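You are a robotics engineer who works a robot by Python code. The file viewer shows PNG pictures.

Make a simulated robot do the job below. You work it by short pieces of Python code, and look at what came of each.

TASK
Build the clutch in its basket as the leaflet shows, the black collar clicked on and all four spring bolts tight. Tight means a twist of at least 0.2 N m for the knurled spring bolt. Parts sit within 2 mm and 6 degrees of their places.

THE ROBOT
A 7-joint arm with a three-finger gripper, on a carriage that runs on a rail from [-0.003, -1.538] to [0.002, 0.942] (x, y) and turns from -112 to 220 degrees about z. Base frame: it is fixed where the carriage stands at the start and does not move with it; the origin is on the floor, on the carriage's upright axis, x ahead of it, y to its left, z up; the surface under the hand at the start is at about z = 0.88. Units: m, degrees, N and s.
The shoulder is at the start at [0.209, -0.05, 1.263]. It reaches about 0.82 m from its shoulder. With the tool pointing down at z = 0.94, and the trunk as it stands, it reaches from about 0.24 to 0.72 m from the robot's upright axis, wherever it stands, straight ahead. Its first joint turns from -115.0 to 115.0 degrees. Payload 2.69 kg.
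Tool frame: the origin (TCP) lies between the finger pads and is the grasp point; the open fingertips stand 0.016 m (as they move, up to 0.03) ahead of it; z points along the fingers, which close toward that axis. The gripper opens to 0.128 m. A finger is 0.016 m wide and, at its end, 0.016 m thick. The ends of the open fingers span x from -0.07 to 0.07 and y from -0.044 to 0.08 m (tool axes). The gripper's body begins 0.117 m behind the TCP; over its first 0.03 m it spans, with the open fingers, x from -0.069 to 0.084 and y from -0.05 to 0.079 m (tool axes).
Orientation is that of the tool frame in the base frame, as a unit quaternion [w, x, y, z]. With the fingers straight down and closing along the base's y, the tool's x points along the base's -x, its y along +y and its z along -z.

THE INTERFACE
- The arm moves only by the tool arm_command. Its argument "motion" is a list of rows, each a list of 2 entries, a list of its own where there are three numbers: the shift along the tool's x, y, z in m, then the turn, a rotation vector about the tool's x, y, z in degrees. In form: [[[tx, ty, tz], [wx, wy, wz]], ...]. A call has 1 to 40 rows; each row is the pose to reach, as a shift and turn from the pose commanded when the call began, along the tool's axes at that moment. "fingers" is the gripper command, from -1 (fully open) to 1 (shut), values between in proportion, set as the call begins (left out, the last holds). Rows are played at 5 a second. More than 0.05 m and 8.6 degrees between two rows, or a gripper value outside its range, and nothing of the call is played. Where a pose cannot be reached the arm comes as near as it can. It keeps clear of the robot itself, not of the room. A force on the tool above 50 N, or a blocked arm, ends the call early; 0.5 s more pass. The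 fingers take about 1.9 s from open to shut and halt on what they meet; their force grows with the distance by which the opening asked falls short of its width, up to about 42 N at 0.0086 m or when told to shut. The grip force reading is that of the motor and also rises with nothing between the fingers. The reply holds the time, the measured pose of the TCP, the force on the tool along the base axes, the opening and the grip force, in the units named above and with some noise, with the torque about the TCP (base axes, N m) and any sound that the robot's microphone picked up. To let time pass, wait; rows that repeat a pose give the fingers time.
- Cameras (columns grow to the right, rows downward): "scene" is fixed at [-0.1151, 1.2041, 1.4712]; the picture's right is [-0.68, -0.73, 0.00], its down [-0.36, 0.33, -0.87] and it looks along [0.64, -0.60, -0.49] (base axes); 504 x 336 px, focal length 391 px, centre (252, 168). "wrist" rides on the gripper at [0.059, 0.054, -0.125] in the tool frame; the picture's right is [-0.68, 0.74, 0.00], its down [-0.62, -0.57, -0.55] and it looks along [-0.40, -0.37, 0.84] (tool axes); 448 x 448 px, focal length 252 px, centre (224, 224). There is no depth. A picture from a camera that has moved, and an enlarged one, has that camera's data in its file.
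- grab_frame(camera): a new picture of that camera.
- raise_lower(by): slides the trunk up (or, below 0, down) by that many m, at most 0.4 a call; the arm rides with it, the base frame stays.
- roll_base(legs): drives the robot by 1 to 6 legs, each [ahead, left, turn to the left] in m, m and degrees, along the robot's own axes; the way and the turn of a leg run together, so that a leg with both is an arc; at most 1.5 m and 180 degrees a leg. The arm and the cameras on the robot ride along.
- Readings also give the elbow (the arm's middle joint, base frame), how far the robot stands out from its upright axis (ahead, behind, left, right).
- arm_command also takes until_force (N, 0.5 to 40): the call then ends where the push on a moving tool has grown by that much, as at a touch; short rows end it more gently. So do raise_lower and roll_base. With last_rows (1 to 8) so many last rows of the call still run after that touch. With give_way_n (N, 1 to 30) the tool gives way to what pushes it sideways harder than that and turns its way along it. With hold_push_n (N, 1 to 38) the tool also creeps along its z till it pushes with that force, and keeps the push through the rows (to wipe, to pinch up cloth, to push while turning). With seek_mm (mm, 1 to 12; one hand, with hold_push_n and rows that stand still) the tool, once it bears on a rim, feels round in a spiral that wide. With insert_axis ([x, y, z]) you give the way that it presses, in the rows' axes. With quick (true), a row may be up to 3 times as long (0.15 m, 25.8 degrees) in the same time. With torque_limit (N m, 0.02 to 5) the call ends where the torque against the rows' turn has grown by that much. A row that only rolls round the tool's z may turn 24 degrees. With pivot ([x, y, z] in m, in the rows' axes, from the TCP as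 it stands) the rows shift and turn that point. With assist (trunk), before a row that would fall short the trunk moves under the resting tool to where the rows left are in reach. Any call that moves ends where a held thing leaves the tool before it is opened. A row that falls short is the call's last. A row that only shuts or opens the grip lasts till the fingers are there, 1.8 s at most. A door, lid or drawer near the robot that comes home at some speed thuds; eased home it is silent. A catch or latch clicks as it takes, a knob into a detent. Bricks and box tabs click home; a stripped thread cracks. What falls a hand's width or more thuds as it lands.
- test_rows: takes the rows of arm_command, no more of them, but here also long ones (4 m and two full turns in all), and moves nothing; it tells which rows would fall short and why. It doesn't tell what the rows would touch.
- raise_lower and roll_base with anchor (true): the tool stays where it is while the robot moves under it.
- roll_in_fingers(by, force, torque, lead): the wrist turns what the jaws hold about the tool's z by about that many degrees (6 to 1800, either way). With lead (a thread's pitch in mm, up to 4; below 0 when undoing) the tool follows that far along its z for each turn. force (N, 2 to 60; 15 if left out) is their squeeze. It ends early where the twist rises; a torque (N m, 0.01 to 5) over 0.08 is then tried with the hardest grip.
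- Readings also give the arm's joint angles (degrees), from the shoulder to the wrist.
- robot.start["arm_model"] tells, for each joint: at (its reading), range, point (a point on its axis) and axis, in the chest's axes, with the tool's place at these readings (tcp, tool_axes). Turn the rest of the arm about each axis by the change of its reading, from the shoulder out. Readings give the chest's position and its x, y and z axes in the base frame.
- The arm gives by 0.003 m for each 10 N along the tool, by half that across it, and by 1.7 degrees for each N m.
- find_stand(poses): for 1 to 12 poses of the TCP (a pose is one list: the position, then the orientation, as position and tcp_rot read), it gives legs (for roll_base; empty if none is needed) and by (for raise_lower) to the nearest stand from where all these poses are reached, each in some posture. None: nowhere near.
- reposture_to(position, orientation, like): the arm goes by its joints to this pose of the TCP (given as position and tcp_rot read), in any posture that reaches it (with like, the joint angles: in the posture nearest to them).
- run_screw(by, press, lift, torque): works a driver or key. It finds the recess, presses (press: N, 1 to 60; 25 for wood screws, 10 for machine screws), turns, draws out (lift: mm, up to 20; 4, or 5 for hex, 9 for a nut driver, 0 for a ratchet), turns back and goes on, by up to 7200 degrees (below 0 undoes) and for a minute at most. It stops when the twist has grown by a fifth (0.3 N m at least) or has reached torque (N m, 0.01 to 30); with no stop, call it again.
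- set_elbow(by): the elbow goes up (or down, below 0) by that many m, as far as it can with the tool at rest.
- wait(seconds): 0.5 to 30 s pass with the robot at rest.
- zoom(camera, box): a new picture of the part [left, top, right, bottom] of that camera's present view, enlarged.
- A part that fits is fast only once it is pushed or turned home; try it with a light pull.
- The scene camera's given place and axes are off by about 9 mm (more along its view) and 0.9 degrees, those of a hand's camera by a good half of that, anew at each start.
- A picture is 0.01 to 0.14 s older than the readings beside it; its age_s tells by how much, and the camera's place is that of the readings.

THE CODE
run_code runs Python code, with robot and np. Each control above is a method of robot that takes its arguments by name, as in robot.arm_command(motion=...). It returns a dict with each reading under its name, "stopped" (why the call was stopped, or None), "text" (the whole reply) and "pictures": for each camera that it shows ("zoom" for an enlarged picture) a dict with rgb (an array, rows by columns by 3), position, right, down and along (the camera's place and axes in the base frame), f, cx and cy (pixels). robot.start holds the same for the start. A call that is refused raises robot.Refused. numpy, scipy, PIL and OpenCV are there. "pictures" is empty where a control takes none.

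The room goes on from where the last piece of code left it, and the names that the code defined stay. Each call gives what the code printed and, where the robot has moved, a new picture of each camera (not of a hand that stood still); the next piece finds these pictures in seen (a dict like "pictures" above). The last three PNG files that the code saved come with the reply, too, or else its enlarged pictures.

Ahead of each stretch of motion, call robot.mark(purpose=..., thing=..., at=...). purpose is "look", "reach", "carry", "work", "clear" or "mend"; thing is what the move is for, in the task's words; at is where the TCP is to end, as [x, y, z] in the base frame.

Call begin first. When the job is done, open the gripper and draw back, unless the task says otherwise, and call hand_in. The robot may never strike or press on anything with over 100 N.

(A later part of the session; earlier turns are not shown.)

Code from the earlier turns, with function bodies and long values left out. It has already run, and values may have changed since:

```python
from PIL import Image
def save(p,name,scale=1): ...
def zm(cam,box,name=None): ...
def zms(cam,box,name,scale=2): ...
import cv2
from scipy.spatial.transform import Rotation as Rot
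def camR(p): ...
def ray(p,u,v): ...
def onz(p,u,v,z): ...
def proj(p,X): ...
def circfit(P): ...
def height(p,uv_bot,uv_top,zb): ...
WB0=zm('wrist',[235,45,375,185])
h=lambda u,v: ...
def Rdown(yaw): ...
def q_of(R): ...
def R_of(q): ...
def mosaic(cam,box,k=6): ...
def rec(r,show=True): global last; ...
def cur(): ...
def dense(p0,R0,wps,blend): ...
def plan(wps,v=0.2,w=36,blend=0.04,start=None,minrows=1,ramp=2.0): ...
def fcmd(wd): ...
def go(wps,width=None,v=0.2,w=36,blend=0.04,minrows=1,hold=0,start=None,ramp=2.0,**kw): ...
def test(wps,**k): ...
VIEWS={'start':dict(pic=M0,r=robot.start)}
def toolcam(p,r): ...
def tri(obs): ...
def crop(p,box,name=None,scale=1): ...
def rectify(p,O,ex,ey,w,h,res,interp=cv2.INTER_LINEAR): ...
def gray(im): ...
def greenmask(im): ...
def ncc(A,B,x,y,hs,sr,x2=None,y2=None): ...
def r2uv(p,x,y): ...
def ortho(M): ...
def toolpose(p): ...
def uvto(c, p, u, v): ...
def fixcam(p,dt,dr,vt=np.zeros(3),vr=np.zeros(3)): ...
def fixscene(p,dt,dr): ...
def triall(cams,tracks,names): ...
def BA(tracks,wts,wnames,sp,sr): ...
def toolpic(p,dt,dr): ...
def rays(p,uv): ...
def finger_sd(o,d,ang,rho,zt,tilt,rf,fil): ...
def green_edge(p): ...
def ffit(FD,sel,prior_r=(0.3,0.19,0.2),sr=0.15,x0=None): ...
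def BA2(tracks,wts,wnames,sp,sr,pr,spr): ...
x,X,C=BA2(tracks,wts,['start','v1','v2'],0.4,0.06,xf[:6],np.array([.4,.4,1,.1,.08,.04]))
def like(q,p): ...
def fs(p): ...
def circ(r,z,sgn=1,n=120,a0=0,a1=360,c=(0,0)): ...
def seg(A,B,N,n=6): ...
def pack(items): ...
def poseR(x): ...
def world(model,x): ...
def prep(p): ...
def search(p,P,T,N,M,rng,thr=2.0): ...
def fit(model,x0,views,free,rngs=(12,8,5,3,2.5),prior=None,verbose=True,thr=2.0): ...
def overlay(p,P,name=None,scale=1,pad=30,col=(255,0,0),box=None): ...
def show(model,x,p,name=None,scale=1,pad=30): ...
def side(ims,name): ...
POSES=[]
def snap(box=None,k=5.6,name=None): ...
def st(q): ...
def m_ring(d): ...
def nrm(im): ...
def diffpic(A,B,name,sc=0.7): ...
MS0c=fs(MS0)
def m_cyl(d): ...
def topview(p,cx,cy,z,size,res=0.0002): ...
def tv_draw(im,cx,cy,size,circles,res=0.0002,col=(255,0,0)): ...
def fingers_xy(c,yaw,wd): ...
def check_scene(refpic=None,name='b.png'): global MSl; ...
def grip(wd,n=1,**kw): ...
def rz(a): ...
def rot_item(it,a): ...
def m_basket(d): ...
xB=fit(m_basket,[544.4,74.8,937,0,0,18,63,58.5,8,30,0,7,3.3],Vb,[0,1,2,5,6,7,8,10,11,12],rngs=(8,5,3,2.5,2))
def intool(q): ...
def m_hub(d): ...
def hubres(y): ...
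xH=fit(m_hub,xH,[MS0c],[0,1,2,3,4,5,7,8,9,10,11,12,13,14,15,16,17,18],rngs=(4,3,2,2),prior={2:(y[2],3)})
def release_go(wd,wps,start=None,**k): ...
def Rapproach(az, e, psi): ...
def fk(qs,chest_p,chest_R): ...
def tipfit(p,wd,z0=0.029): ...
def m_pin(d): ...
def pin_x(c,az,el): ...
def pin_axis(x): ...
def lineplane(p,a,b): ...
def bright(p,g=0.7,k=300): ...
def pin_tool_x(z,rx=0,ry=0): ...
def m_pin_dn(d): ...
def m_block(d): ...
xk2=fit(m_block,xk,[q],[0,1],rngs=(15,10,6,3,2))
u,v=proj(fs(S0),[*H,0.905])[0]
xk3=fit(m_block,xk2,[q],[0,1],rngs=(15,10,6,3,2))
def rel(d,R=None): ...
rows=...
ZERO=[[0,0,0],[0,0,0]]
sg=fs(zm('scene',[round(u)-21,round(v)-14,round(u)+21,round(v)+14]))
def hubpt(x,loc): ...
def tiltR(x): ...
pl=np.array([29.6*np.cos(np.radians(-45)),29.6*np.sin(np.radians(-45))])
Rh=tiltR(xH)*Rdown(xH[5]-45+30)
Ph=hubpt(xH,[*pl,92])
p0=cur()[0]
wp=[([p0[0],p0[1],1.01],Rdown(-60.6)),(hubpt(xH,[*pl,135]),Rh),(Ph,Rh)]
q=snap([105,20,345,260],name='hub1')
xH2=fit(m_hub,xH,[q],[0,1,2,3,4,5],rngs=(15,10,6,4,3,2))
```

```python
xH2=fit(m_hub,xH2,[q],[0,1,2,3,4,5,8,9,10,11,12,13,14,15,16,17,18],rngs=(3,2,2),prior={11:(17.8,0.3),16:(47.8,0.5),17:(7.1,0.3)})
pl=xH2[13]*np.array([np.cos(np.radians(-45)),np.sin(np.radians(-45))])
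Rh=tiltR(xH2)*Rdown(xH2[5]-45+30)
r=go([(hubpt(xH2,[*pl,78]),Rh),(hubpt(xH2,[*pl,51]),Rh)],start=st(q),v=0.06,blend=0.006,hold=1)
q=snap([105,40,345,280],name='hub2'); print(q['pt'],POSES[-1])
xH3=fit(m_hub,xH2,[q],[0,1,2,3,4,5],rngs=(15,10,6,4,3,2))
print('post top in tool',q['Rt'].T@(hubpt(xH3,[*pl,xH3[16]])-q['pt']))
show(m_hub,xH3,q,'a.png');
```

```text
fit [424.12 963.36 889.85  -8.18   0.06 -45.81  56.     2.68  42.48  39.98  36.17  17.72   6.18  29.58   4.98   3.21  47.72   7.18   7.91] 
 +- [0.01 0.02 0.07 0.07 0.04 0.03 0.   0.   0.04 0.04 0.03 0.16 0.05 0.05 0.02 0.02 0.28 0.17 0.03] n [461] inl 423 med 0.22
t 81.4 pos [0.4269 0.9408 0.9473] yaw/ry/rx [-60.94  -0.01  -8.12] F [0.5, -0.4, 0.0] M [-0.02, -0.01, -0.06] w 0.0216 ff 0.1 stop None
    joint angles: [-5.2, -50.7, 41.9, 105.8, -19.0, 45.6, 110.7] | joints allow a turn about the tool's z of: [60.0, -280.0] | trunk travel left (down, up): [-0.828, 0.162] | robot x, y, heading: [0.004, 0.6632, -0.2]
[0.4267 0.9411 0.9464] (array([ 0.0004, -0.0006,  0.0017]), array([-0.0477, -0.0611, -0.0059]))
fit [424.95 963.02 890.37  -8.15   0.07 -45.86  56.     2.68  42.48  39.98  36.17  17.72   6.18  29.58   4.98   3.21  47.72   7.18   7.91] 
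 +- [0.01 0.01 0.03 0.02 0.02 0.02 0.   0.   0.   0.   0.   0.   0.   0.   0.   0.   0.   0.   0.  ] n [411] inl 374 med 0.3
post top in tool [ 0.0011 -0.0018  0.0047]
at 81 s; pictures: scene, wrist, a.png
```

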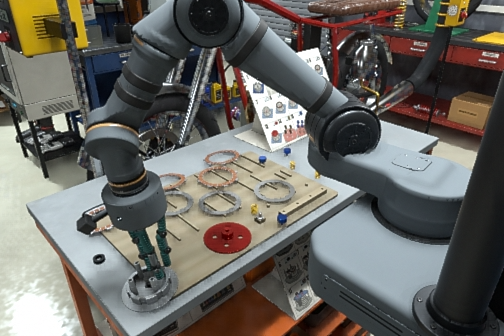

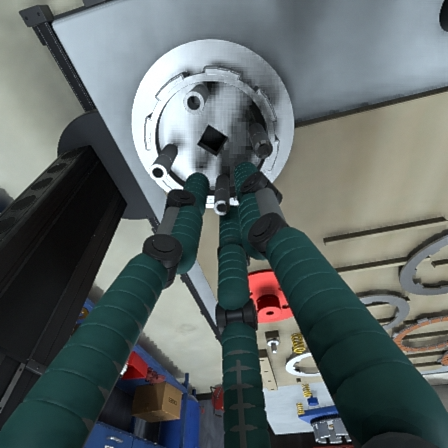

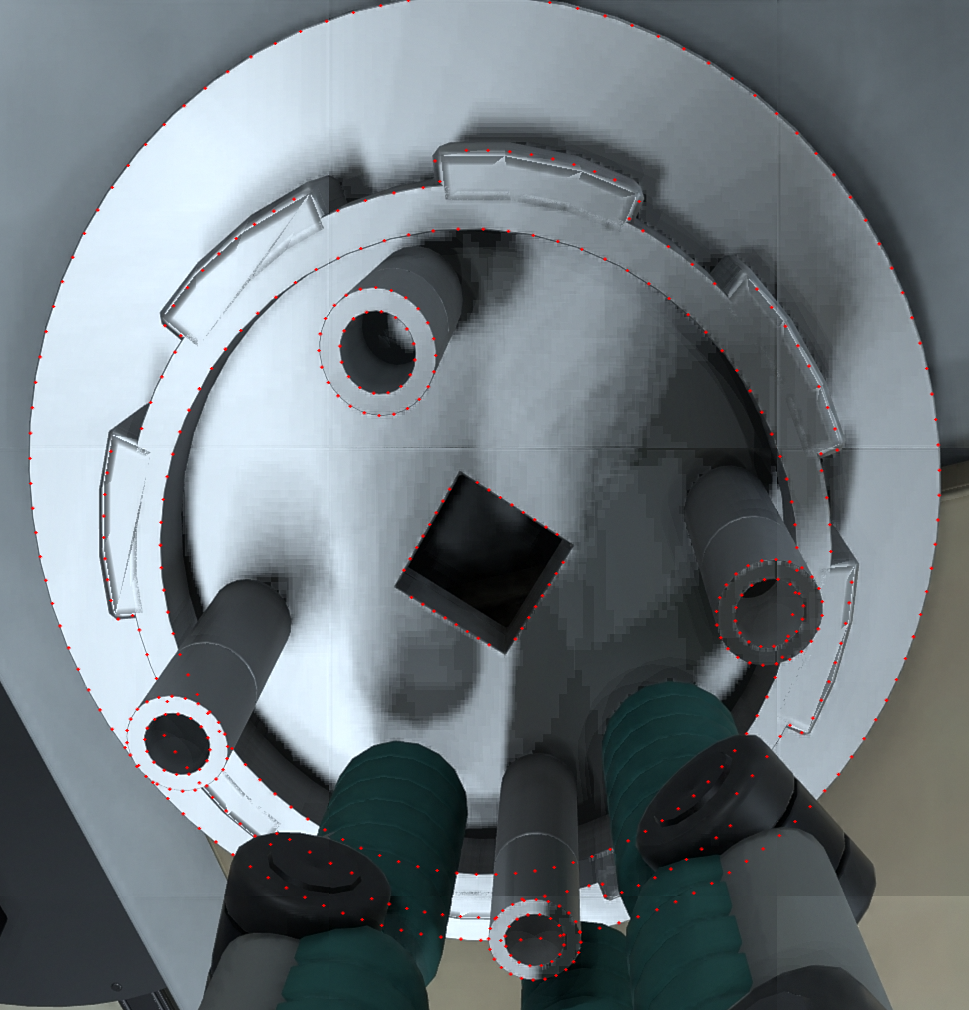

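```python
r=rec(robot.arm_command(motion=[[[0.0011,-0.0018,0.001],[0,0,0]]]*2,fingers=fcmd(0.0155)))
r=rec(robot.arm_command(motion=[ZERO],fingers=1.0))
q=snap([105,40,345,280],name='hub3')
xH4=fit(m_hub,xH3,[q],[0,1,2,3,4,5],rngs=(15,10,6,4,3,2))
print('post top in tool',q['Rt'].T@(hubpt(xH4,[*pl,xH3[16]])-q['pt']))
```

```text
t 82.0 pos [0.4239 0.9419 0.9444] yaw/ry/rx [-60.94  -0.01  -8.12] F [1.2, -0.4, 0.1] M [0.01, -0.03, 0.02] w 0.0156 ff 0.0 stop None
    joint angles: [-5.1, -51.0, 42.0, 106.2, -18.9, 45.1, 111.2] | joints allow a turn about the tool's z of: [60.0, -280.0] | trunk travel left (down, up): [-0.828, 0.162] | robot x, y, heading: [0.004, 0.6632, -0.2]
t 83.0 pos [0.4239 0.9418 0.9443] yaw/ry/rx [-60.94  -0.01  -8.12] F [0.6, -0.3, 0.5] M [-0.01, 0.01, -0.01] w 0.01 ff 41.5 stop None
    mean force: [-0.11, -0.22, 0.17] | joint angles: [-5.2, -51.0, 42.0, 106.2, -18.9, 45.1, 111.2] | joints allow a turn about the tool's z of: [60.0, -280.0] | trunk travel left (down, up): [-0.828, 0.162] | robot x, y, heading: [0.004, 0.6632, -0.2]
fit [424.52 963.38 889.95  -8.18   0.05 -46.17  56.     2.68  42.48  39.98  36.17  17.72   6.18  29.58   4.98   3.21  47.72   7.18   7.91] 
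 +- [0.01 0.01 0.03 0.02 0.02 0.03 0.   0.   0.   0.   0.   0.   0.   0.   0.   0.   0.   0.   0.  ] n [407] inl 368 med 0.3
post top in tool [ 0.     -0.0004  0.0032]
at 83 s; pictures: scene, wrist, 431_zoom.png, 432_zoom.png, 433_zoom.png
```

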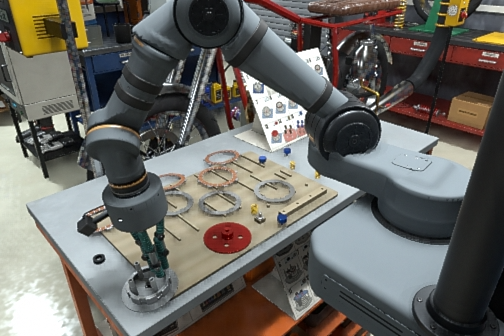

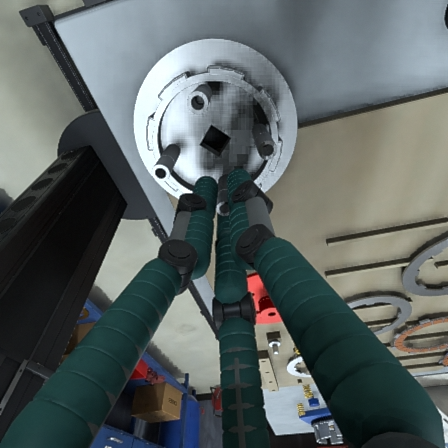

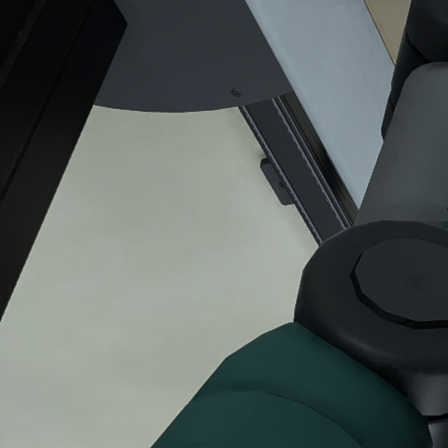

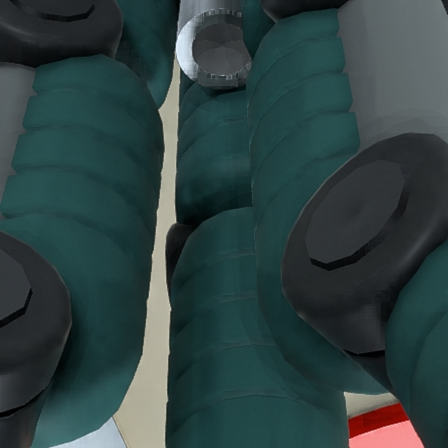

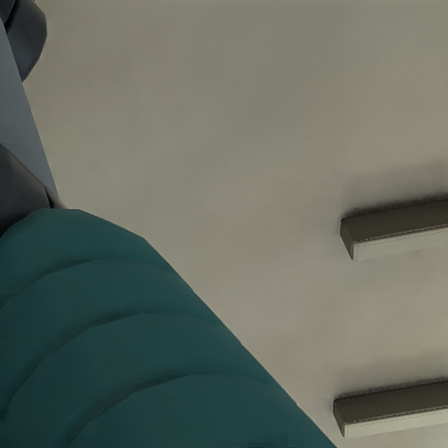

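```python
robot.mark(purpose='carry',thing='hub',at=[0.531,0.048,0.968])
p0,R0=st(q)
r=go([(p0+[0,0.002,0.03],R0),(p0+[0.01,-0.02,0.085],Rdown(-66))],start=st(q),v=0.12,blend=0.02,hold=1)
q=snap([105,40,345,280],name='hub4')
def x_to_T(x): return x[:3]*1e-3,poseR(x)
def T_to_x(p,R,rest):
    z=R[:,2]; ax=np.cross([0,0,1.],z); s=np.linalg.norm(ax); rv=ax/s*np.arctan2(s,z[2]) if s>1e-9 else np.zeros(3)
    Rz=Rot.from_rotvec(rv).as_matrix().T@R; return np.r_[p*1e3,np.degrees(rv[:2]),np.degrees(np.arctan2(Rz[1,0],Rz[0,0])),rest]
def held(x,q):  # object pose in the tool frame
    p,R=x_to_T(x); return q['Rt'].T@(p-q['pt']),q['Rt'].T@R
def from_held(h,q,rest): return T_to_x(q['pt']+q['Rt']@h[0],q['Rt']@h[1],rest)
def tool_for(h,p,R):  # tool pose that puts the held object at p,R
    Rt=R@h[1].T; return np.array(p)-Rt@h[0],Rot.from_matrix(Rt)
hH=held(xH4,VIEWS['hub3'])
xH5=fit(m_hub,from_held(hH,q,xH4[6:]),[q],[0,1,2,3,4,5],rngs=(20,14,10,6,4,3,2)); hH2=held(xH5,q); print(hH[0],hH2[0],Rot.from_matrix(hH2[1]@hH[1].T).as_rotvec(degrees=True))
show(m_hub,xH5,q,'a.png',scale=0.8);
```

```text
t 84.8 pos [0.4339 0.9207 1.0296] yaw/ry/rx [-66.08   0.06  -0.1 ] F [0.5, 0.2, -2.0] M [-0.06, 0.01, -0.02] w 0.01 ff 41.5 stop None
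    joint angles: [0.5, -51.1, 25.7, 111.2, -13.3, 50.4, 103.5] | joints allow a turn about the tool's z of: [70.0, -270.0] | trunk travel left (down, up): [-0.828, 0.162] | robot x, y, heading: [0.004, 0.6632, -0.2]
fit [437.16 949.92 977.92  -0.23   0.2  -51.36  56.     2.68  42.48  39.98  36.17  17.72   6.18  29.58   4.98   3.21  47.72   7.18   7.91] 
 +- [0.01 0.01 0.03 0.02 0.02 0.03 0.   0.   0.   0.   0.   0.   0.   0.   0.   0.   0.   0.   0.  ] n [396] inl 362 med 0.32
[0.0256 0.0144 0.0509] [0.0255 0.0144 0.051 ] [ 0.0712 -0.0456  0.0926]
at 85 s; pictures: scene, wrist, a.png
```

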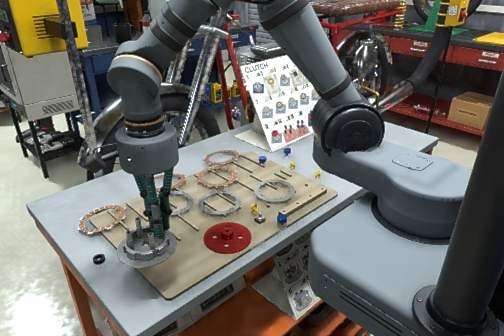

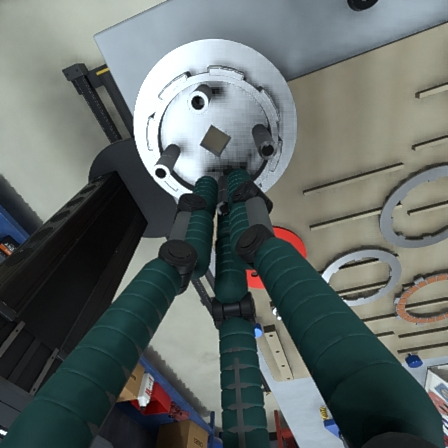

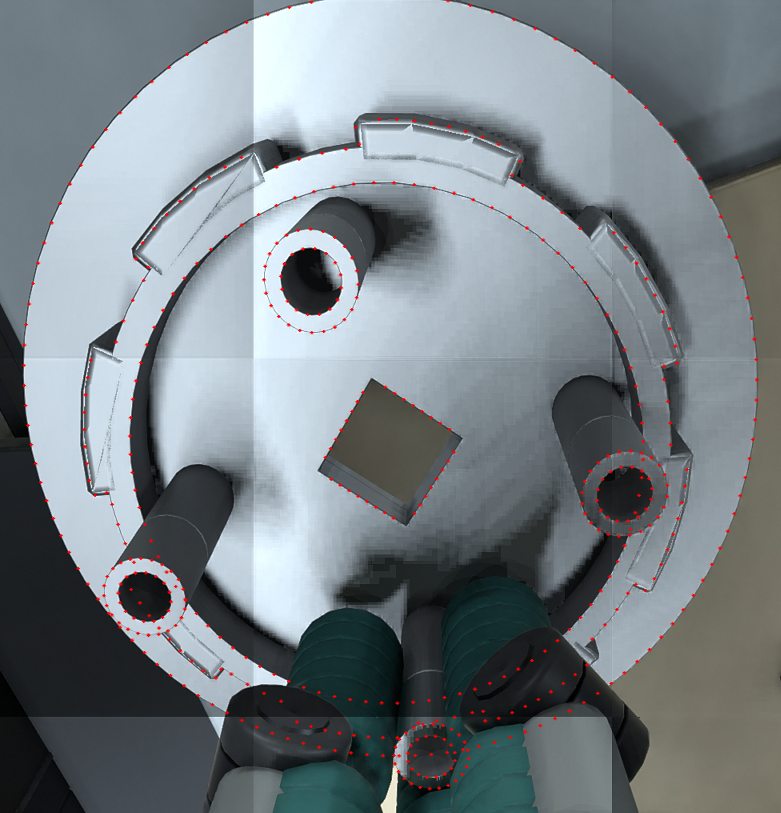

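```python
def m_sq(d):
    a,h_=np.array(d[:2])*1e-3; it=[]
    for k_ in range(4): it+=[rot_item(seg([a,-a,0],[a,a,0],[1,0,0],12)+(-1,),90*k_),rot_item(seg([a,-a,-h_],[a,a,-h_],[1,0,0],12)+(1,),90*k_)]
    return pack(it)
w9=VIEWS['w9']; w8=VIEWS['w8']; w7=VIEWS['w7']
def tv_rot(p,c,z,size,yaw,res):
    R=rz(yaw); return rectify(p,np.array([c[0],c[1],z])-R[:,0]*size/2+R[:,1]*size/2,R[:,0],-R[:,1],size,size,res)
ims=[]
for p,z_ in [(w9,0.9105),(w9,0.9235),(like(C['start'],WB0),0.9235)]:
    im=np.ascontiguousarray(tv_rot(p,(0.5443,0.0745),z_,0.03,18,0.00005))
    cv2.rectangle(im,(300-145,300-145),(300+145,300+145),(255,0,0),1); ims.append(im)
side(ims,'a.png')
def m_base(d):
    a,b,h_=np.array(d[:3])*1e-3; it=[]
    for k_ in range(4):
        u,v=(a,b) if k_%2==0 else (b,a)
        it+=[rot_item(seg([u,-v*1.25,0],[u,v*1.25,0],[1,0,0],30)+(-1,),90*k_),rot_item(seg([u,-v*1.25,-h_],[u,v*1.25,-h_],[1,0,0],30)+(1,),90*k_)]
    return pack(it)
Vb2=[C['start'],C['v1'],MS0c]
xBase=fit(m_base,[544.5,74.3,893,0,0,18,80,80,13],Vb2,[0,1,2,5,6,7,8],rngs=(15,10,6,4,3,2))
side([show(m_base,xBase,p,scale=s_) for p,s_ in zip(Vb2,(0.9,1.2,1.5))],'b.png')
```

```text
fit [544.31  74.37 896.57   0.     0.    17.94  77.7   84.82  14.97] 
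 +- [0.06 0.04 0.17 0.   0.   0.04 0.06 0.07 0.28] n [103, 106, 109] inl 260 med 0.32
at 85 s; pictures: a.png, b.png
```

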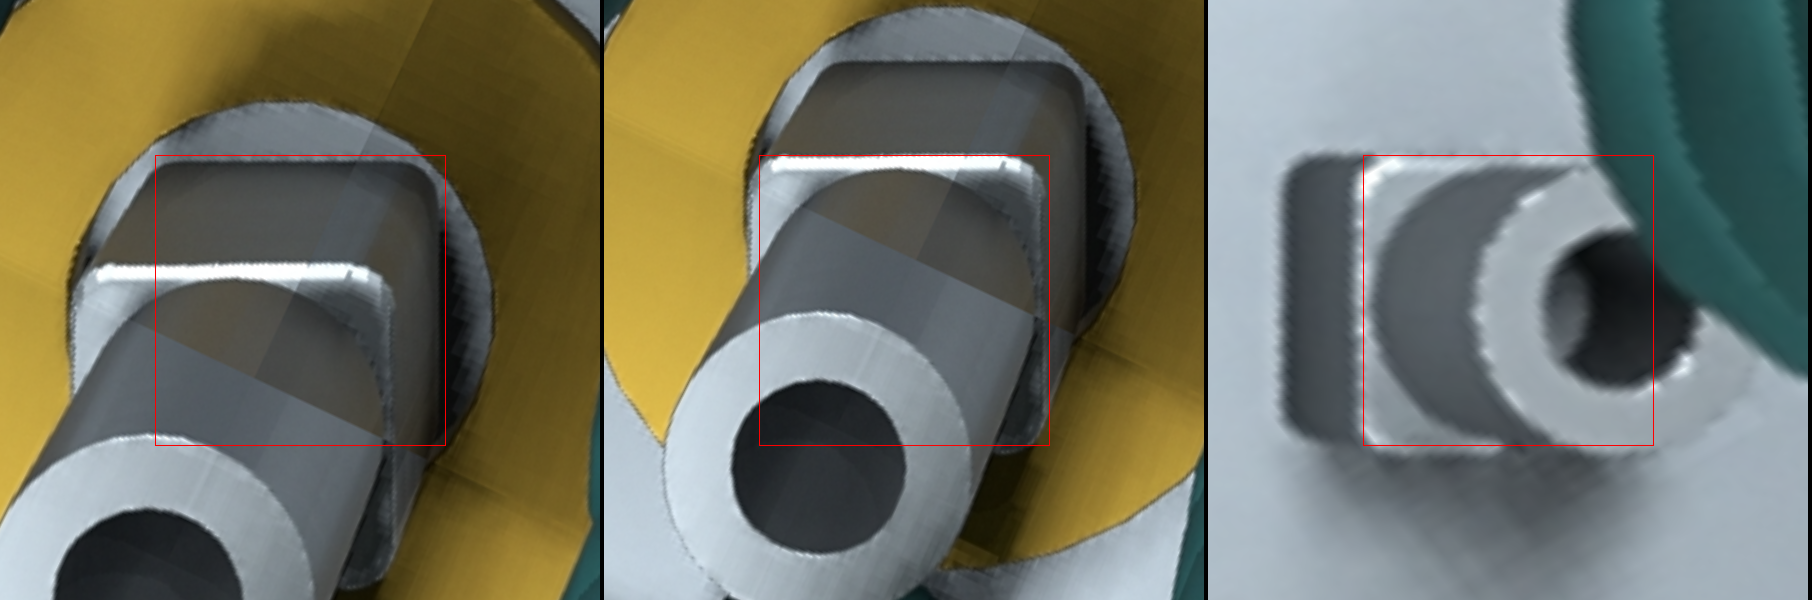

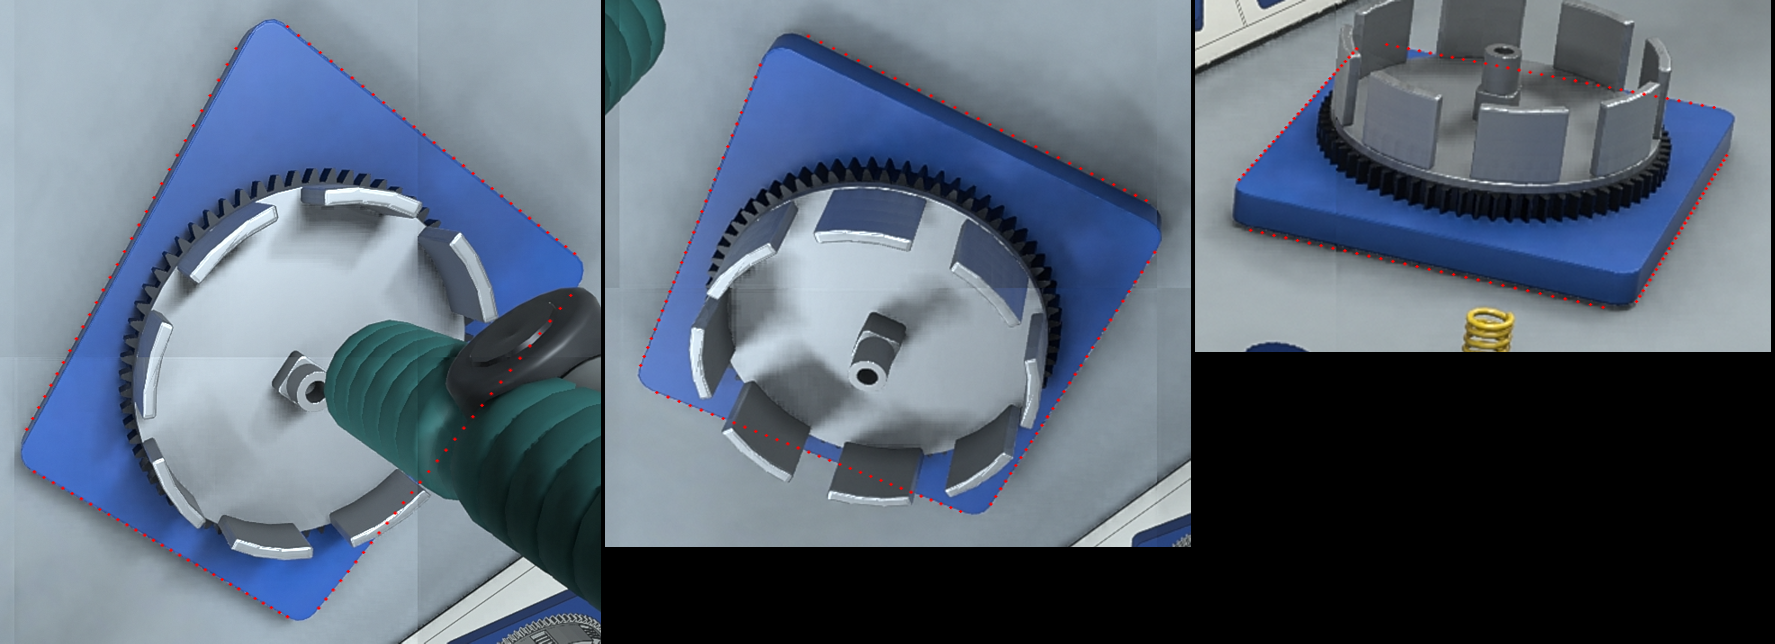

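```python
BC=np.array([0.5444,0.0744])
r=rec(robot.roll_base(legs=[[0,-0.31,0]]))
q=snap()
Pt,Rt=tool_for(hH2,[*BC,0.951],rz(18-90)); print(Pt)
wp=[(Pt+[0,0,0.03],Rt),(Pt,Rt)]
print(test(wp+[(Pt-[0,0,0.036],Rt)],blend=0.02))
r=go(wp,start=st(q),blend=0.02,hold=1)
q=snap([65,0,385,320],name='hub5'); print(q['pt'],POSES[-1])
xH5=fit(m_hub,from_held(hH2,q,xH4[6:]),[q],[0,1,2,3,4,5],rngs=(10,6,4,3,2))
xb_=fit(m_base,xBase,[q],[0,1,2,5],rngs=(20,14,10,6,4,3,2))
xB2=fit(m_basket,np.r_[xb_[:2],xb_[2]+41.5,0,0,xb_[5],xB[6:]],[q],[0,1,2,5],rngs=(6,4,3,2))
P1=world(m_base,xb_)[0];P2=world(m_basket,xB2)[0]
overlay(q,np.vstack([P1,P2]),'a.png',scale=0.9);
```

```text
t 87.3 pos [0.4387 0.6171 1.0275] yaw/ry/rx [-66.74   0.06  -0.1 ] F [0.1, 0.5, -2.6] M [-0.1, 0.03, 0.01] w 0.01 ff 41.4 stop None
    joint angles: [0.6, -51.1, 25.7, 111.3, -13.1, 50.2, 103.2] | trunk travel left (down, up): [-0.828, 0.162] | robot x, y, heading: [0.0024, 0.3577, -1.0]
[0.5314 0.0481 1.0019]
every row is in reach
t 91.5 pos [0.53   0.0482 0.9998] yaw/ry/rx [-86.76  -0.09  -0.24] F [0.0, -0.2, -2.6] M [-0.1, 0.02, -0.02] w 0.0098 ff 41.7 stop None
    joint angles: [49.0, -22.6, 40.9, 89.9, -15.5, 57.2, 44.4] | joints allow a turn about the tool's z of: [140.0, -220.0] | trunk travel left (down, up): [-0.828, 0.162] | robot x, y, heading: [0.0025, 0.3575, -1.0]
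[0.5311 0.0485 0.9999] (array([-0.0022, -0.0005, -0.0001]), array([-0.0203,  0.0405, -0.0127]))
fit [544.17  74.43 948.64  -0.47   0.05 -72.26  56.     2.68  42.48  39.98  36.17  17.72   6.18  29.58   4.98   3.21  47.72   7.18   7.91] 
 +- [0.01 0.01 0.03 0.02 0.02 0.03 0.   0.   0.   0.   0.   0.   0.   0.   0.   0.   0.   0.   0.  ] n [407] inl 362 med 0.34
fit [544.64  73.91 894.45   0.     0.    17.72  77.7   84.82  14.97] 
 +- [0.03 0.03 0.07 0.   0.   0.03 0.   0.   0.  ] n [83] inl 71 med 0.48
fit [544.11  73.6  936.02   0.     0.    17.61  63.26  57.69   6.97  30.     0.52   6.99   3.66] 
 +- [0.03 0.02 0.07 0.   0.   0.06 0.   0.   0.   0.   0.   0.   0.  ] n [111] inl 69 med 0.71
at 91 s; pictures: scene, wrist, a.png
```

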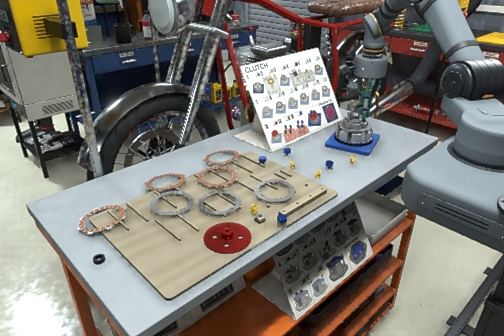

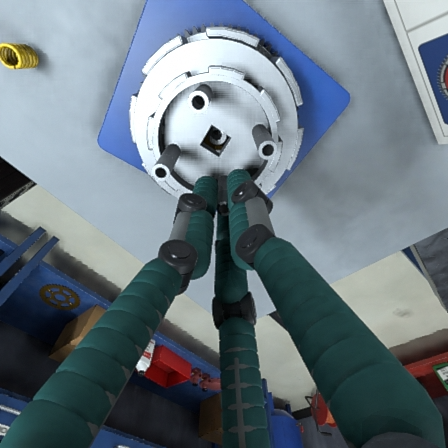

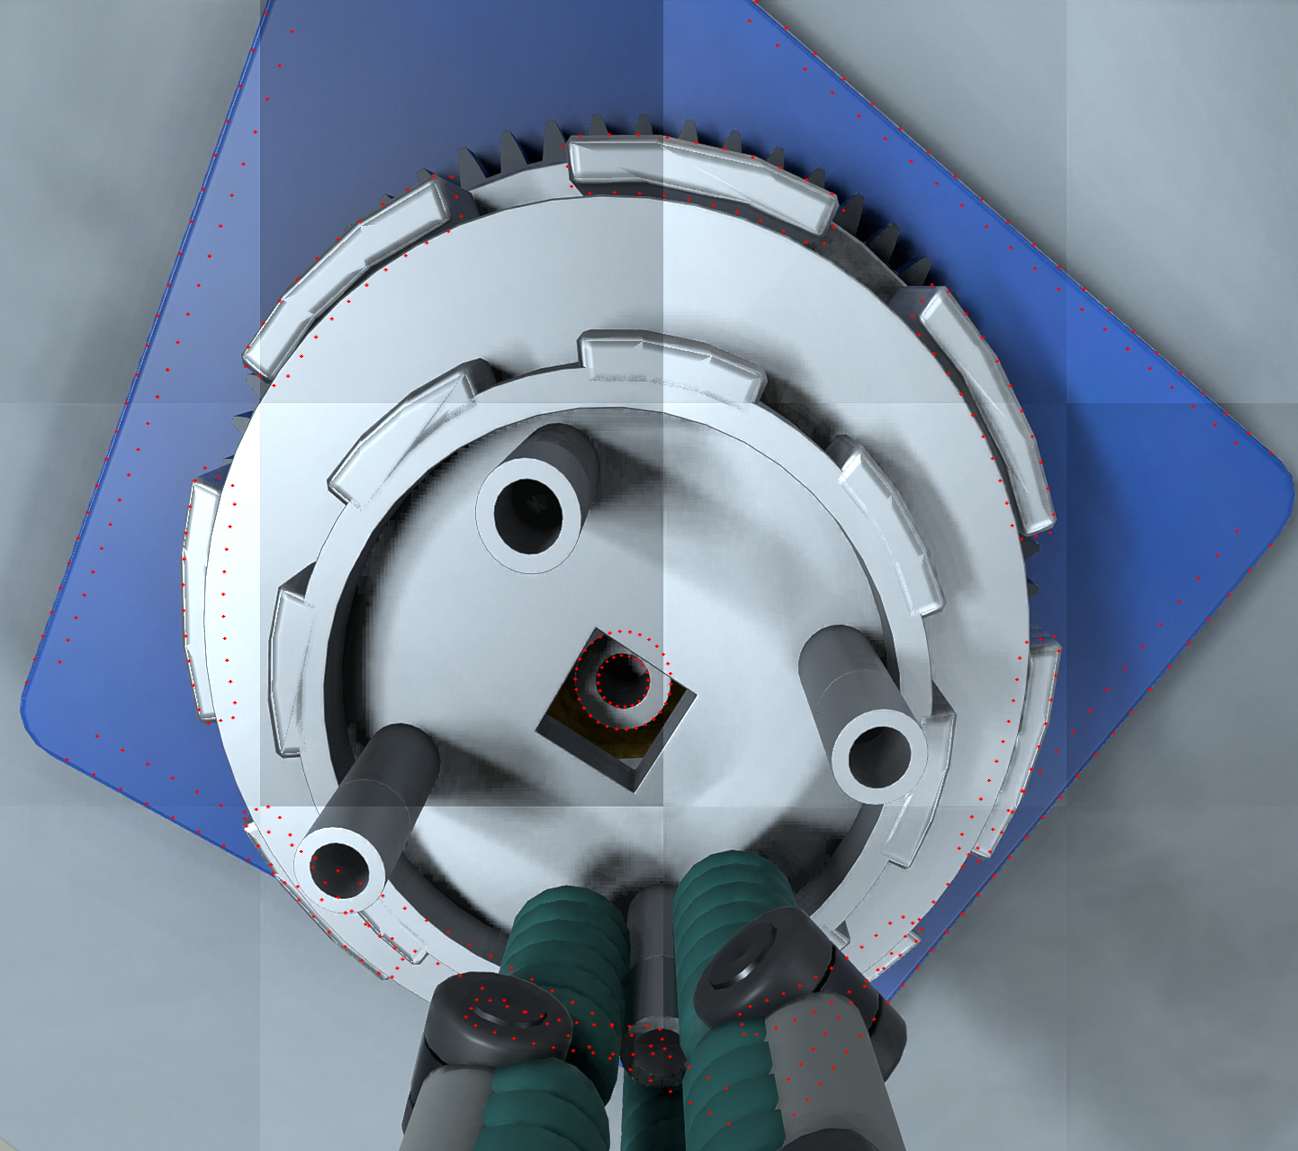

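```python
hH3=held(xH5,q); T=np.array([0.5443,0.0737])
Pa,Ra=tool_for(hH3,[*T,0.943],rz(17.7-90)); Pb,_=tool_for(hH3,[*T,0.911],rz(17.7-90))
r=go([(Pa,Ra),(Pb,Ra)],start=st(q),v=0.011,blend=0.002,ramp=1,until_force=4)
q=snap([105,20,345,260],name='hub6'); print(q['pt'],POSES[-1])
xH6=fit(m_hub,from_held(hH3,q,xH4[6:]),[q],[0,1,2,3,4,5],rngs=(10,6,4,3,2))
xB2=fit(m_basket,xB2,[q],[0,1,2,5],rngs=(14,10,6,4,3,2)); save(q,'a.png',0.8)
```

```text
t 95.3 pos [0.532  0.0464 0.9659] yaw/ry/rx [-86.76   0.1    0.56] F [-1.3, 1.6, 0.6] M [0.09, 0.15, 0.05] w 0.0098 ff 41.0 stop None
    joint angles: [49.1, -22.1, 45.8, 89.9, -13.0, 52.1, 44.6] | joints allow a turn about the tool's z of: [130.0, -220.0] | trunk travel left (down, up): [-0.828, 0.162] | robot x, y, heading: [0.0024, 0.3576, -1.0]
[0.5324 0.0465 0.9657] (array([-0.0008, -0.0002,  0.0003]), array([-0.0614,  0.0404, -0.1179]))
fit [545.07  73.45 915.03   0.71   0.4  -71.94  56.     2.68  42.48  39.98  36.17  17.72   6.18  29.58   4.98   3.21  47.72   7.18   7.91] 
 +- [0.01 0.01 0.03 0.02 0.02 0.03 0.   0.   0.   0.   0.   0.   0.   0.   0.   0.   0.   0.   0.  ] n [400] inl 352 med 0.36
fit [544.87  73.49 937.56   0.     0.    17.3   63.26  57.69   6.97  30.     0.52   6.99   3.66] 
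 +- [0.02 0.02 0.05 0.   0.   0.04 0.   0.   0.   0.   0.   0.   0.  ] n [110] inl 74 med 0.71
at 95 s; pictures: scene, wrist, a.png
```

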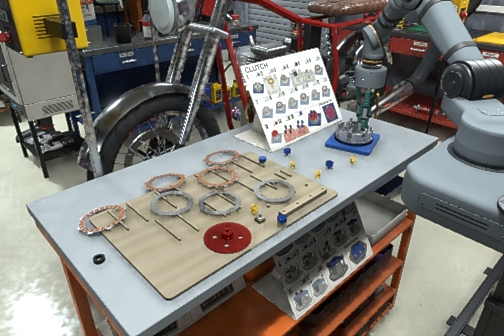

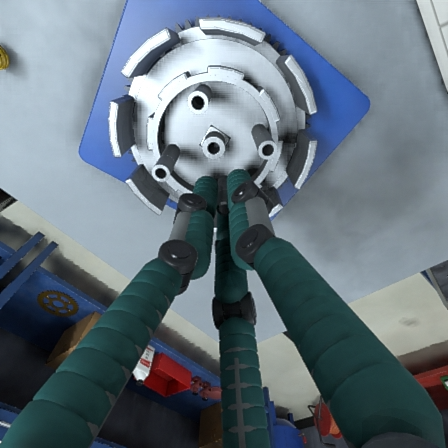

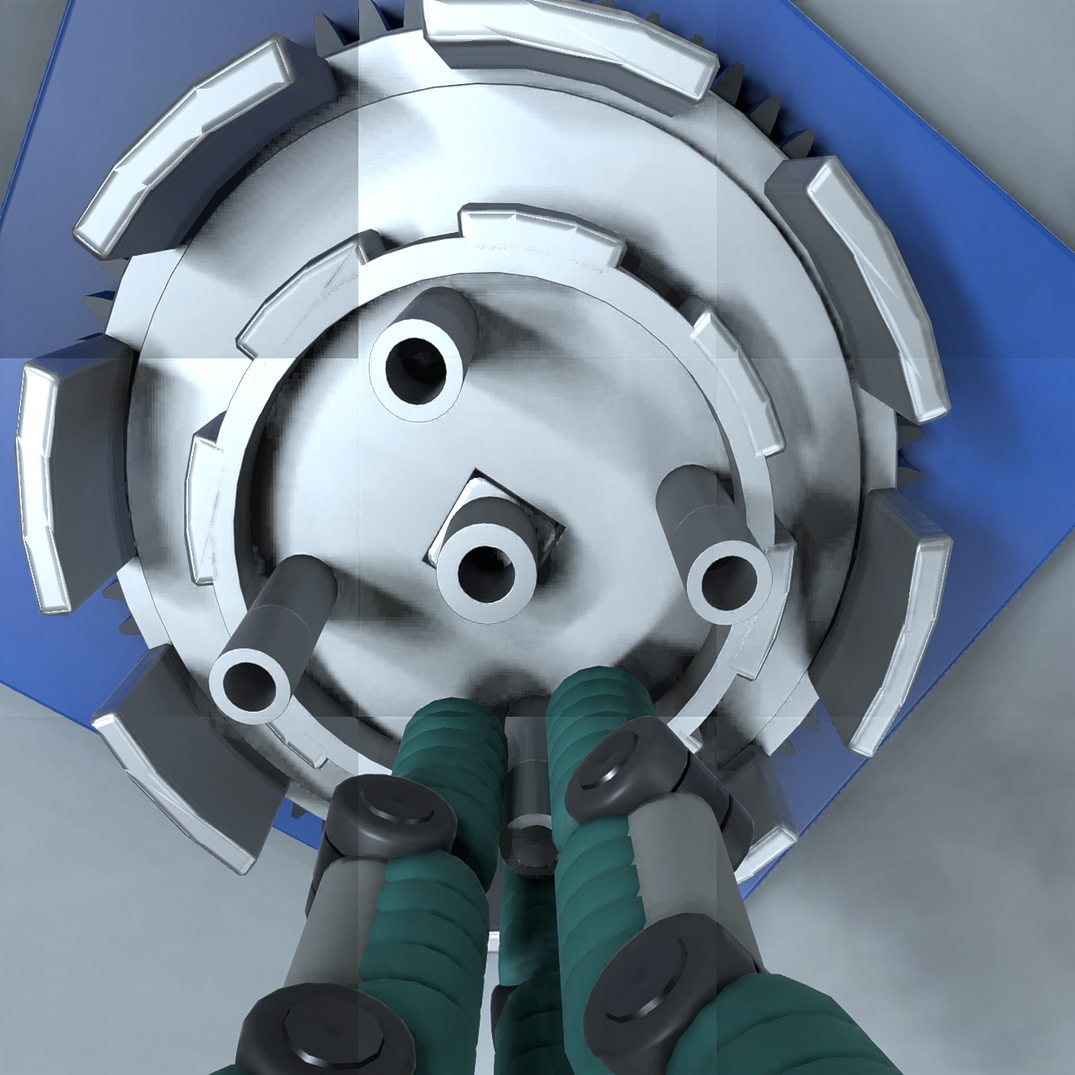

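```python
print('table z: base bottom',xBase[2]-xBase[8])
X0=onz(MS0c,99*6+2,258*6,0.89); print(X0)
xC=fit(m_ring,[*(X0*1e3),0,0,0,13,7.3,9],[MS0c],[0,1,2,6,7,8],rngs=(8,5,3,2),prior={2:(890,0.3)})
im=show(m_ring,xC,bright(MS0c,0.55,300),None,scale=8,pad=15)
side([im,crop(bright(C['v1'],0.55,260),[1080,1470,1170,1570],None,8)['rgb']],'a.png')
save(tv_rot(q,(0.545,0.0735),0.938,0.08,18,0.0001),'b.png') if False else None
```

```text
table z: base bottom 881.5977133620559
[0.5759 0.9988 0.89  ]
fit [577.86 999.18 890.     0.     0.     0.    12.81   7.34   8.44] 
 +- [0.37 0.12 0.3  0.   0.   0.   0.05 0.07 0.1 ] n [211] inl 201 med 0.13
at 95 s; pictures: a.png
```

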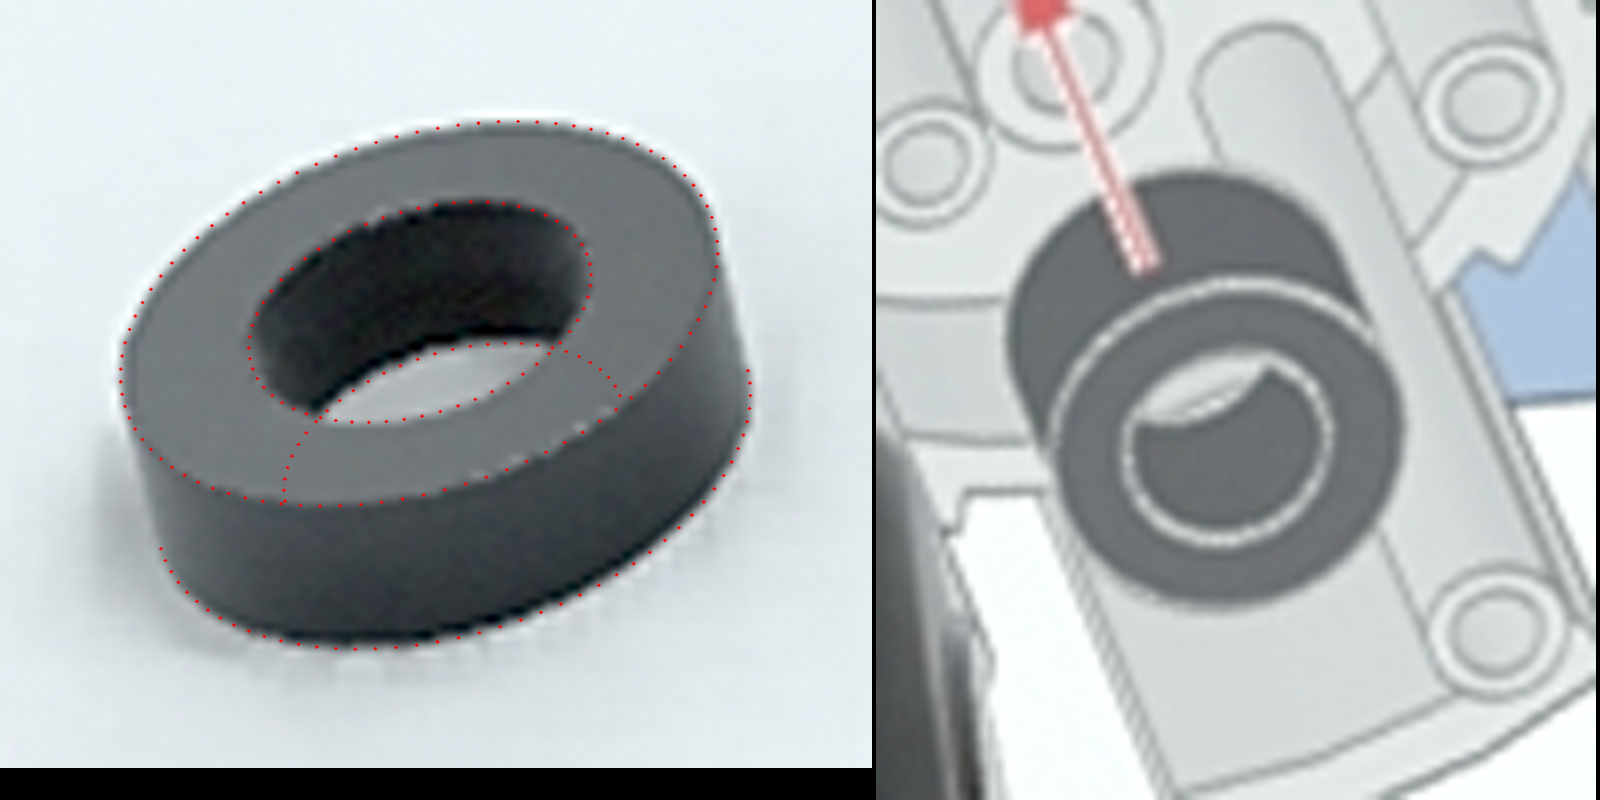

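```python
robot.mark(purpose='clear',thing='hub',at=[0.575,0.55,1.02])
p0,R0=st(q)
wp=[([p0[0],p0[1],1.045],R0),([0.578,0.545,1.02],Rdown(-42))]
print(test(wp,blend=0.03))
r=release_go(0.021,wp,start=st(q),blend=0.03,hold=0)
robot.mark(purpose='reach',thing='black collar',at=[0.5815,0.9875,0.914])
r=rec(robot.roll_base(legs=[[0,0.44,0]]))
q=snap([145,60,305,220],name='c1'); print(q['pt'])
xC2=fit(m_ring,xC,[q],[0,1],rngs=(20,12,8,5,3,2))
xC2=fit(m_ring,xC2,[q,MS0c],[0,1,2,6,7,8],rngs=(5,3,2))
show(m_ring,xC2,bright(q),'a.png',scale=3,pad=60);
```

```text
every row is in reach
t 99.6 pos [0.5769 0.5457 1.0156] yaw/ry/rx [-42.09  -0.21  -0.08] F [0.0, 0.5, 0.9] M [0.01, -0.02, -0.01] w 0.0211 ff 0.1 stop None
    joint angles: [8.7, -40.3, 40.0, 87.3, -17.0, 61.5, 56.6] | joints allow a turn about the tool's z of: [120.0, -230.0] | trunk travel left (down, up): [-0.828, 0.162] | robot x, y, heading: [0.0024, 0.3575, -1.0]
t 102.6 pos [0.5794 0.9766 1.0143] yaw/ry/rx [-42.56  -0.36  -0.02] F [0.0, 0.9, 0.0] M [-0.03, 0.0, 0.01] w 0.0211 ff 0.2 stop None
    joint angles: [8.9, -40.4, 39.9, 87.5, -16.8, 61.2, 56.5] | trunk travel left (down, up): [-0.828, 0.162] | robot x, y, heading: [0.0007, 0.7951, -1.3]
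[0.5793 0.9772 1.0148]
fit [579.16 999.04 890.     0.     0.     0.    12.81   7.34   8.44] 
 +- [0.02 0.02 0.   0.   0.   0.   0.   0.   0.  ] n [221] inl 209 med 0.26
fit [579.21 998.79 888.89   0.     0.     0.    12.9    7.35   8.42] 
 +- [0.02 0.02 0.06 0.   0.   0.   0.02 0.02 0.09] n [221, 209] inl 404 med 0.16
at 103 s; pictures: scene, wrist, a.png
```

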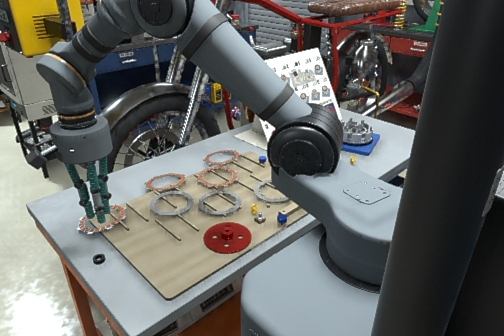

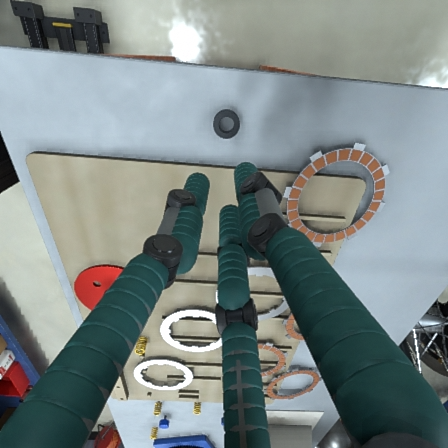

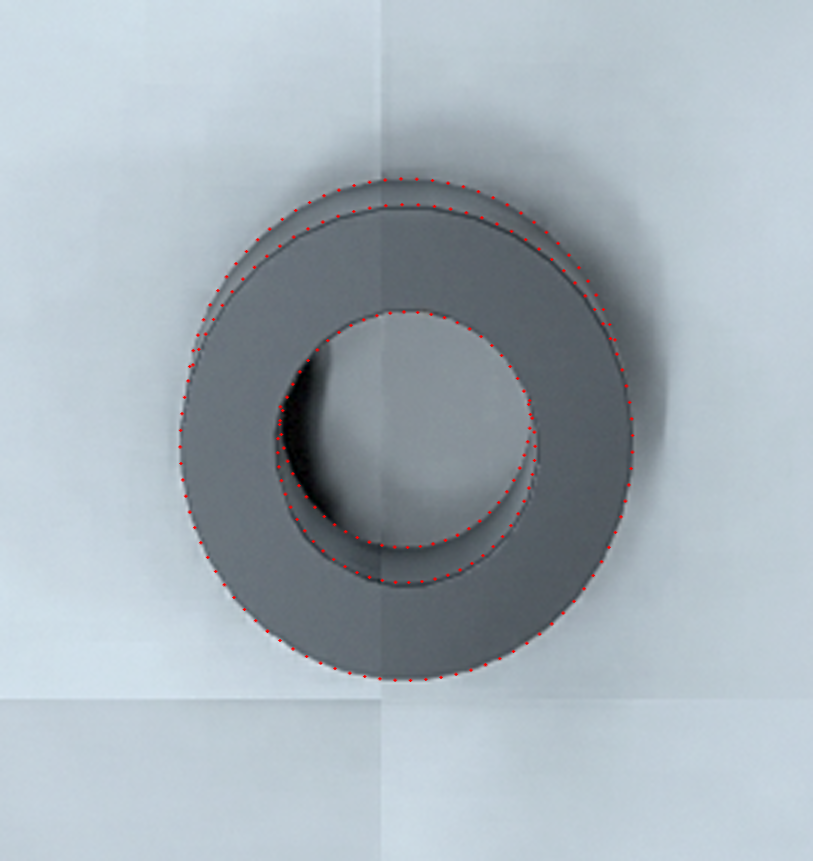

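```python
qc1=q
qF1=snap([240,110,400,270],name='F1a')
print('tray edge',[onz(qF1,u_,v_,0.889) for u_,v_ in [(150,345),(200,352)]])
cc=xC2[:2]*1e-3
def pinch_tcp(c,psi,rho): a=np.radians(psi+150); return np.array(c)-0.5*rho*np.array([np.cos(a),np.sin(a)])
RHO=(0.0258+0.0158)/np.sqrt(3); print(RHO)
tp=pinch_tcp(cc,-42,RHO)
qq=snap([105,60,345,220],name='c1b')
Image.fromarray(tv_draw(topview(qq,*cc,0.889,0.14),*cc,0.14,fingers_xy(tp,-42,0.042)+[(*cc,0.0129)])).save('a.png'); save(qF1,'b.png')
```

```text
tray edge [array([0.6258, 0.9555, 0.889 ]), array([0.6355, 0.9549, 0.889 ])]
0.02401777119828843
at 103 s; pictures: a.png, b.png
```

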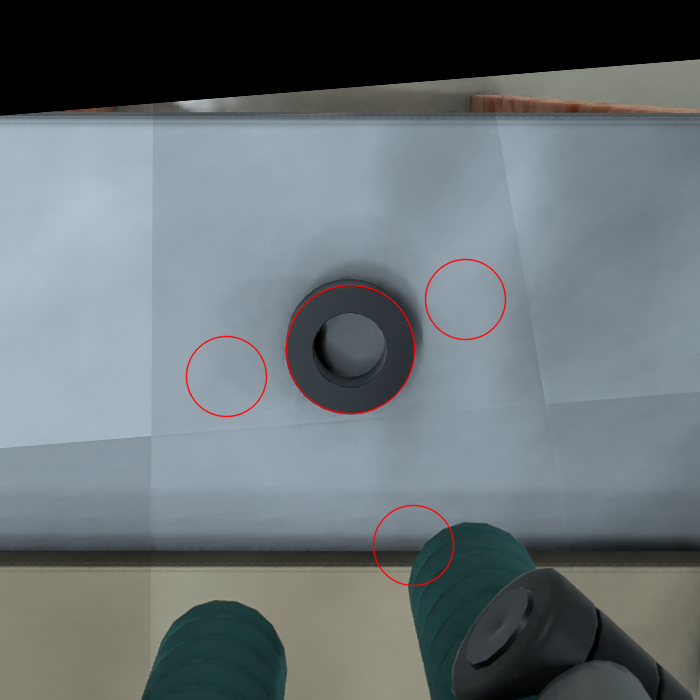

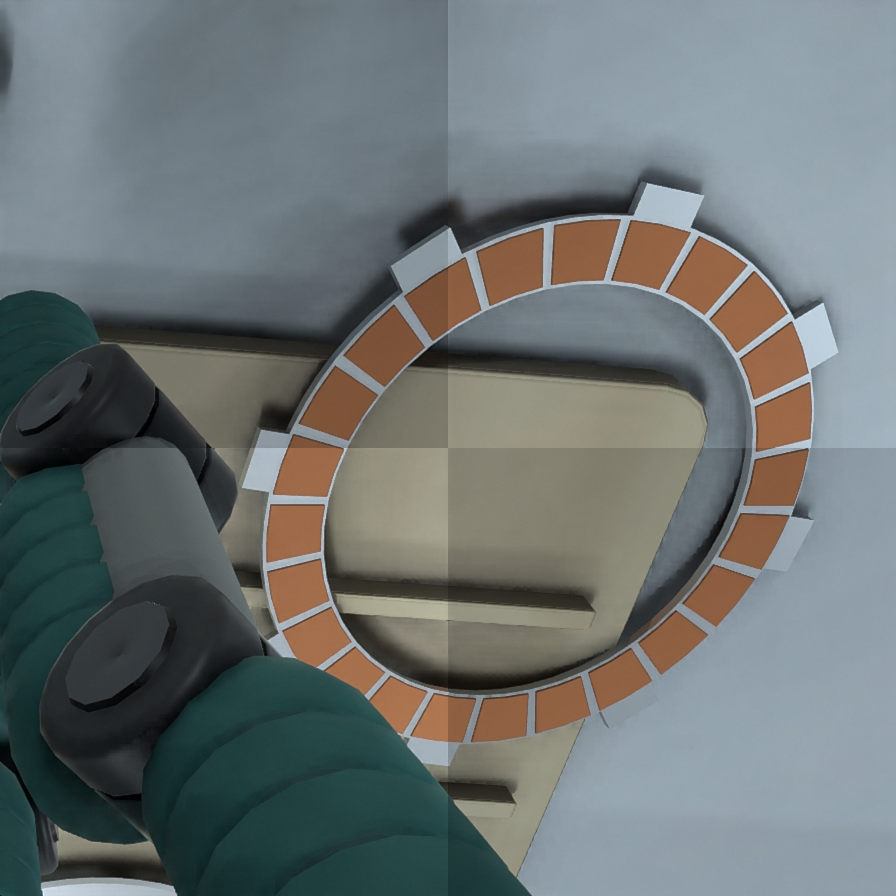

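```python
PSI=-12; tp=pinch_tcp(cc,PSI,RHO)
r=go([([*tp,0.955],Rdown(PSI)),([*tp,0.927],Rdown(PSI))],start=st(qc1),width=0.043,v=0.12,blend=0.015,hold=1)
q=snap([145,100,305,260],name='c2'); print(q['pt'],POSES[-1])
xC3=fit(m_ring,xC2,[q],[0,1,2],rngs=(20,12,8,5,3,2),prior={2:(889,0.5)}); print('rel',q['Rt'].T@(xC3[:3]*1e-3-q['pt']), 'want',0.5*RHO*np.array([np.cos(np.radians(30)),0.5]))
show(m_ring,xC3,bright(q),'a.png',scale=1.5,pad=200);
```

```text
t 104.8 pos [0.5875 0.9904 0.9295] yaw/ry/rx [-12.06  -0.34  -0.04] F [0.1, 0.8, 0.0] M [0.0, -0.02, -0.02] w 0.0432 ff 0.0 stop None
    joint angles: [9.2, -41.8, 52.8, 84.8, -13.1, 49.1, 30.7] | joints allow a turn about the tool's z of: [140.0, -200.0] | trunk travel left (down, up): [-0.828, 0.162] | robot x, y, heading: [0.0007, 0.7954, -1.3]
[0.5884 0.9913 0.9293] (array([-0.0017, -0.0018,  0.0005]), array([ 0.0527, -0.0734,  0.0582]))
fit [580.16 998.46 889.28   0.     0.     0.    12.9    7.35   8.42] 
 +- [0.03 0.05 0.14 0.   0.   0.   0.   0.   0.  ] n [218] inl 208 med 0.18
rel [0.0097 0.0053 0.0399] want [0.0104 0.006 ]
at 105 s; pictures: scene, wrist, a.png
```

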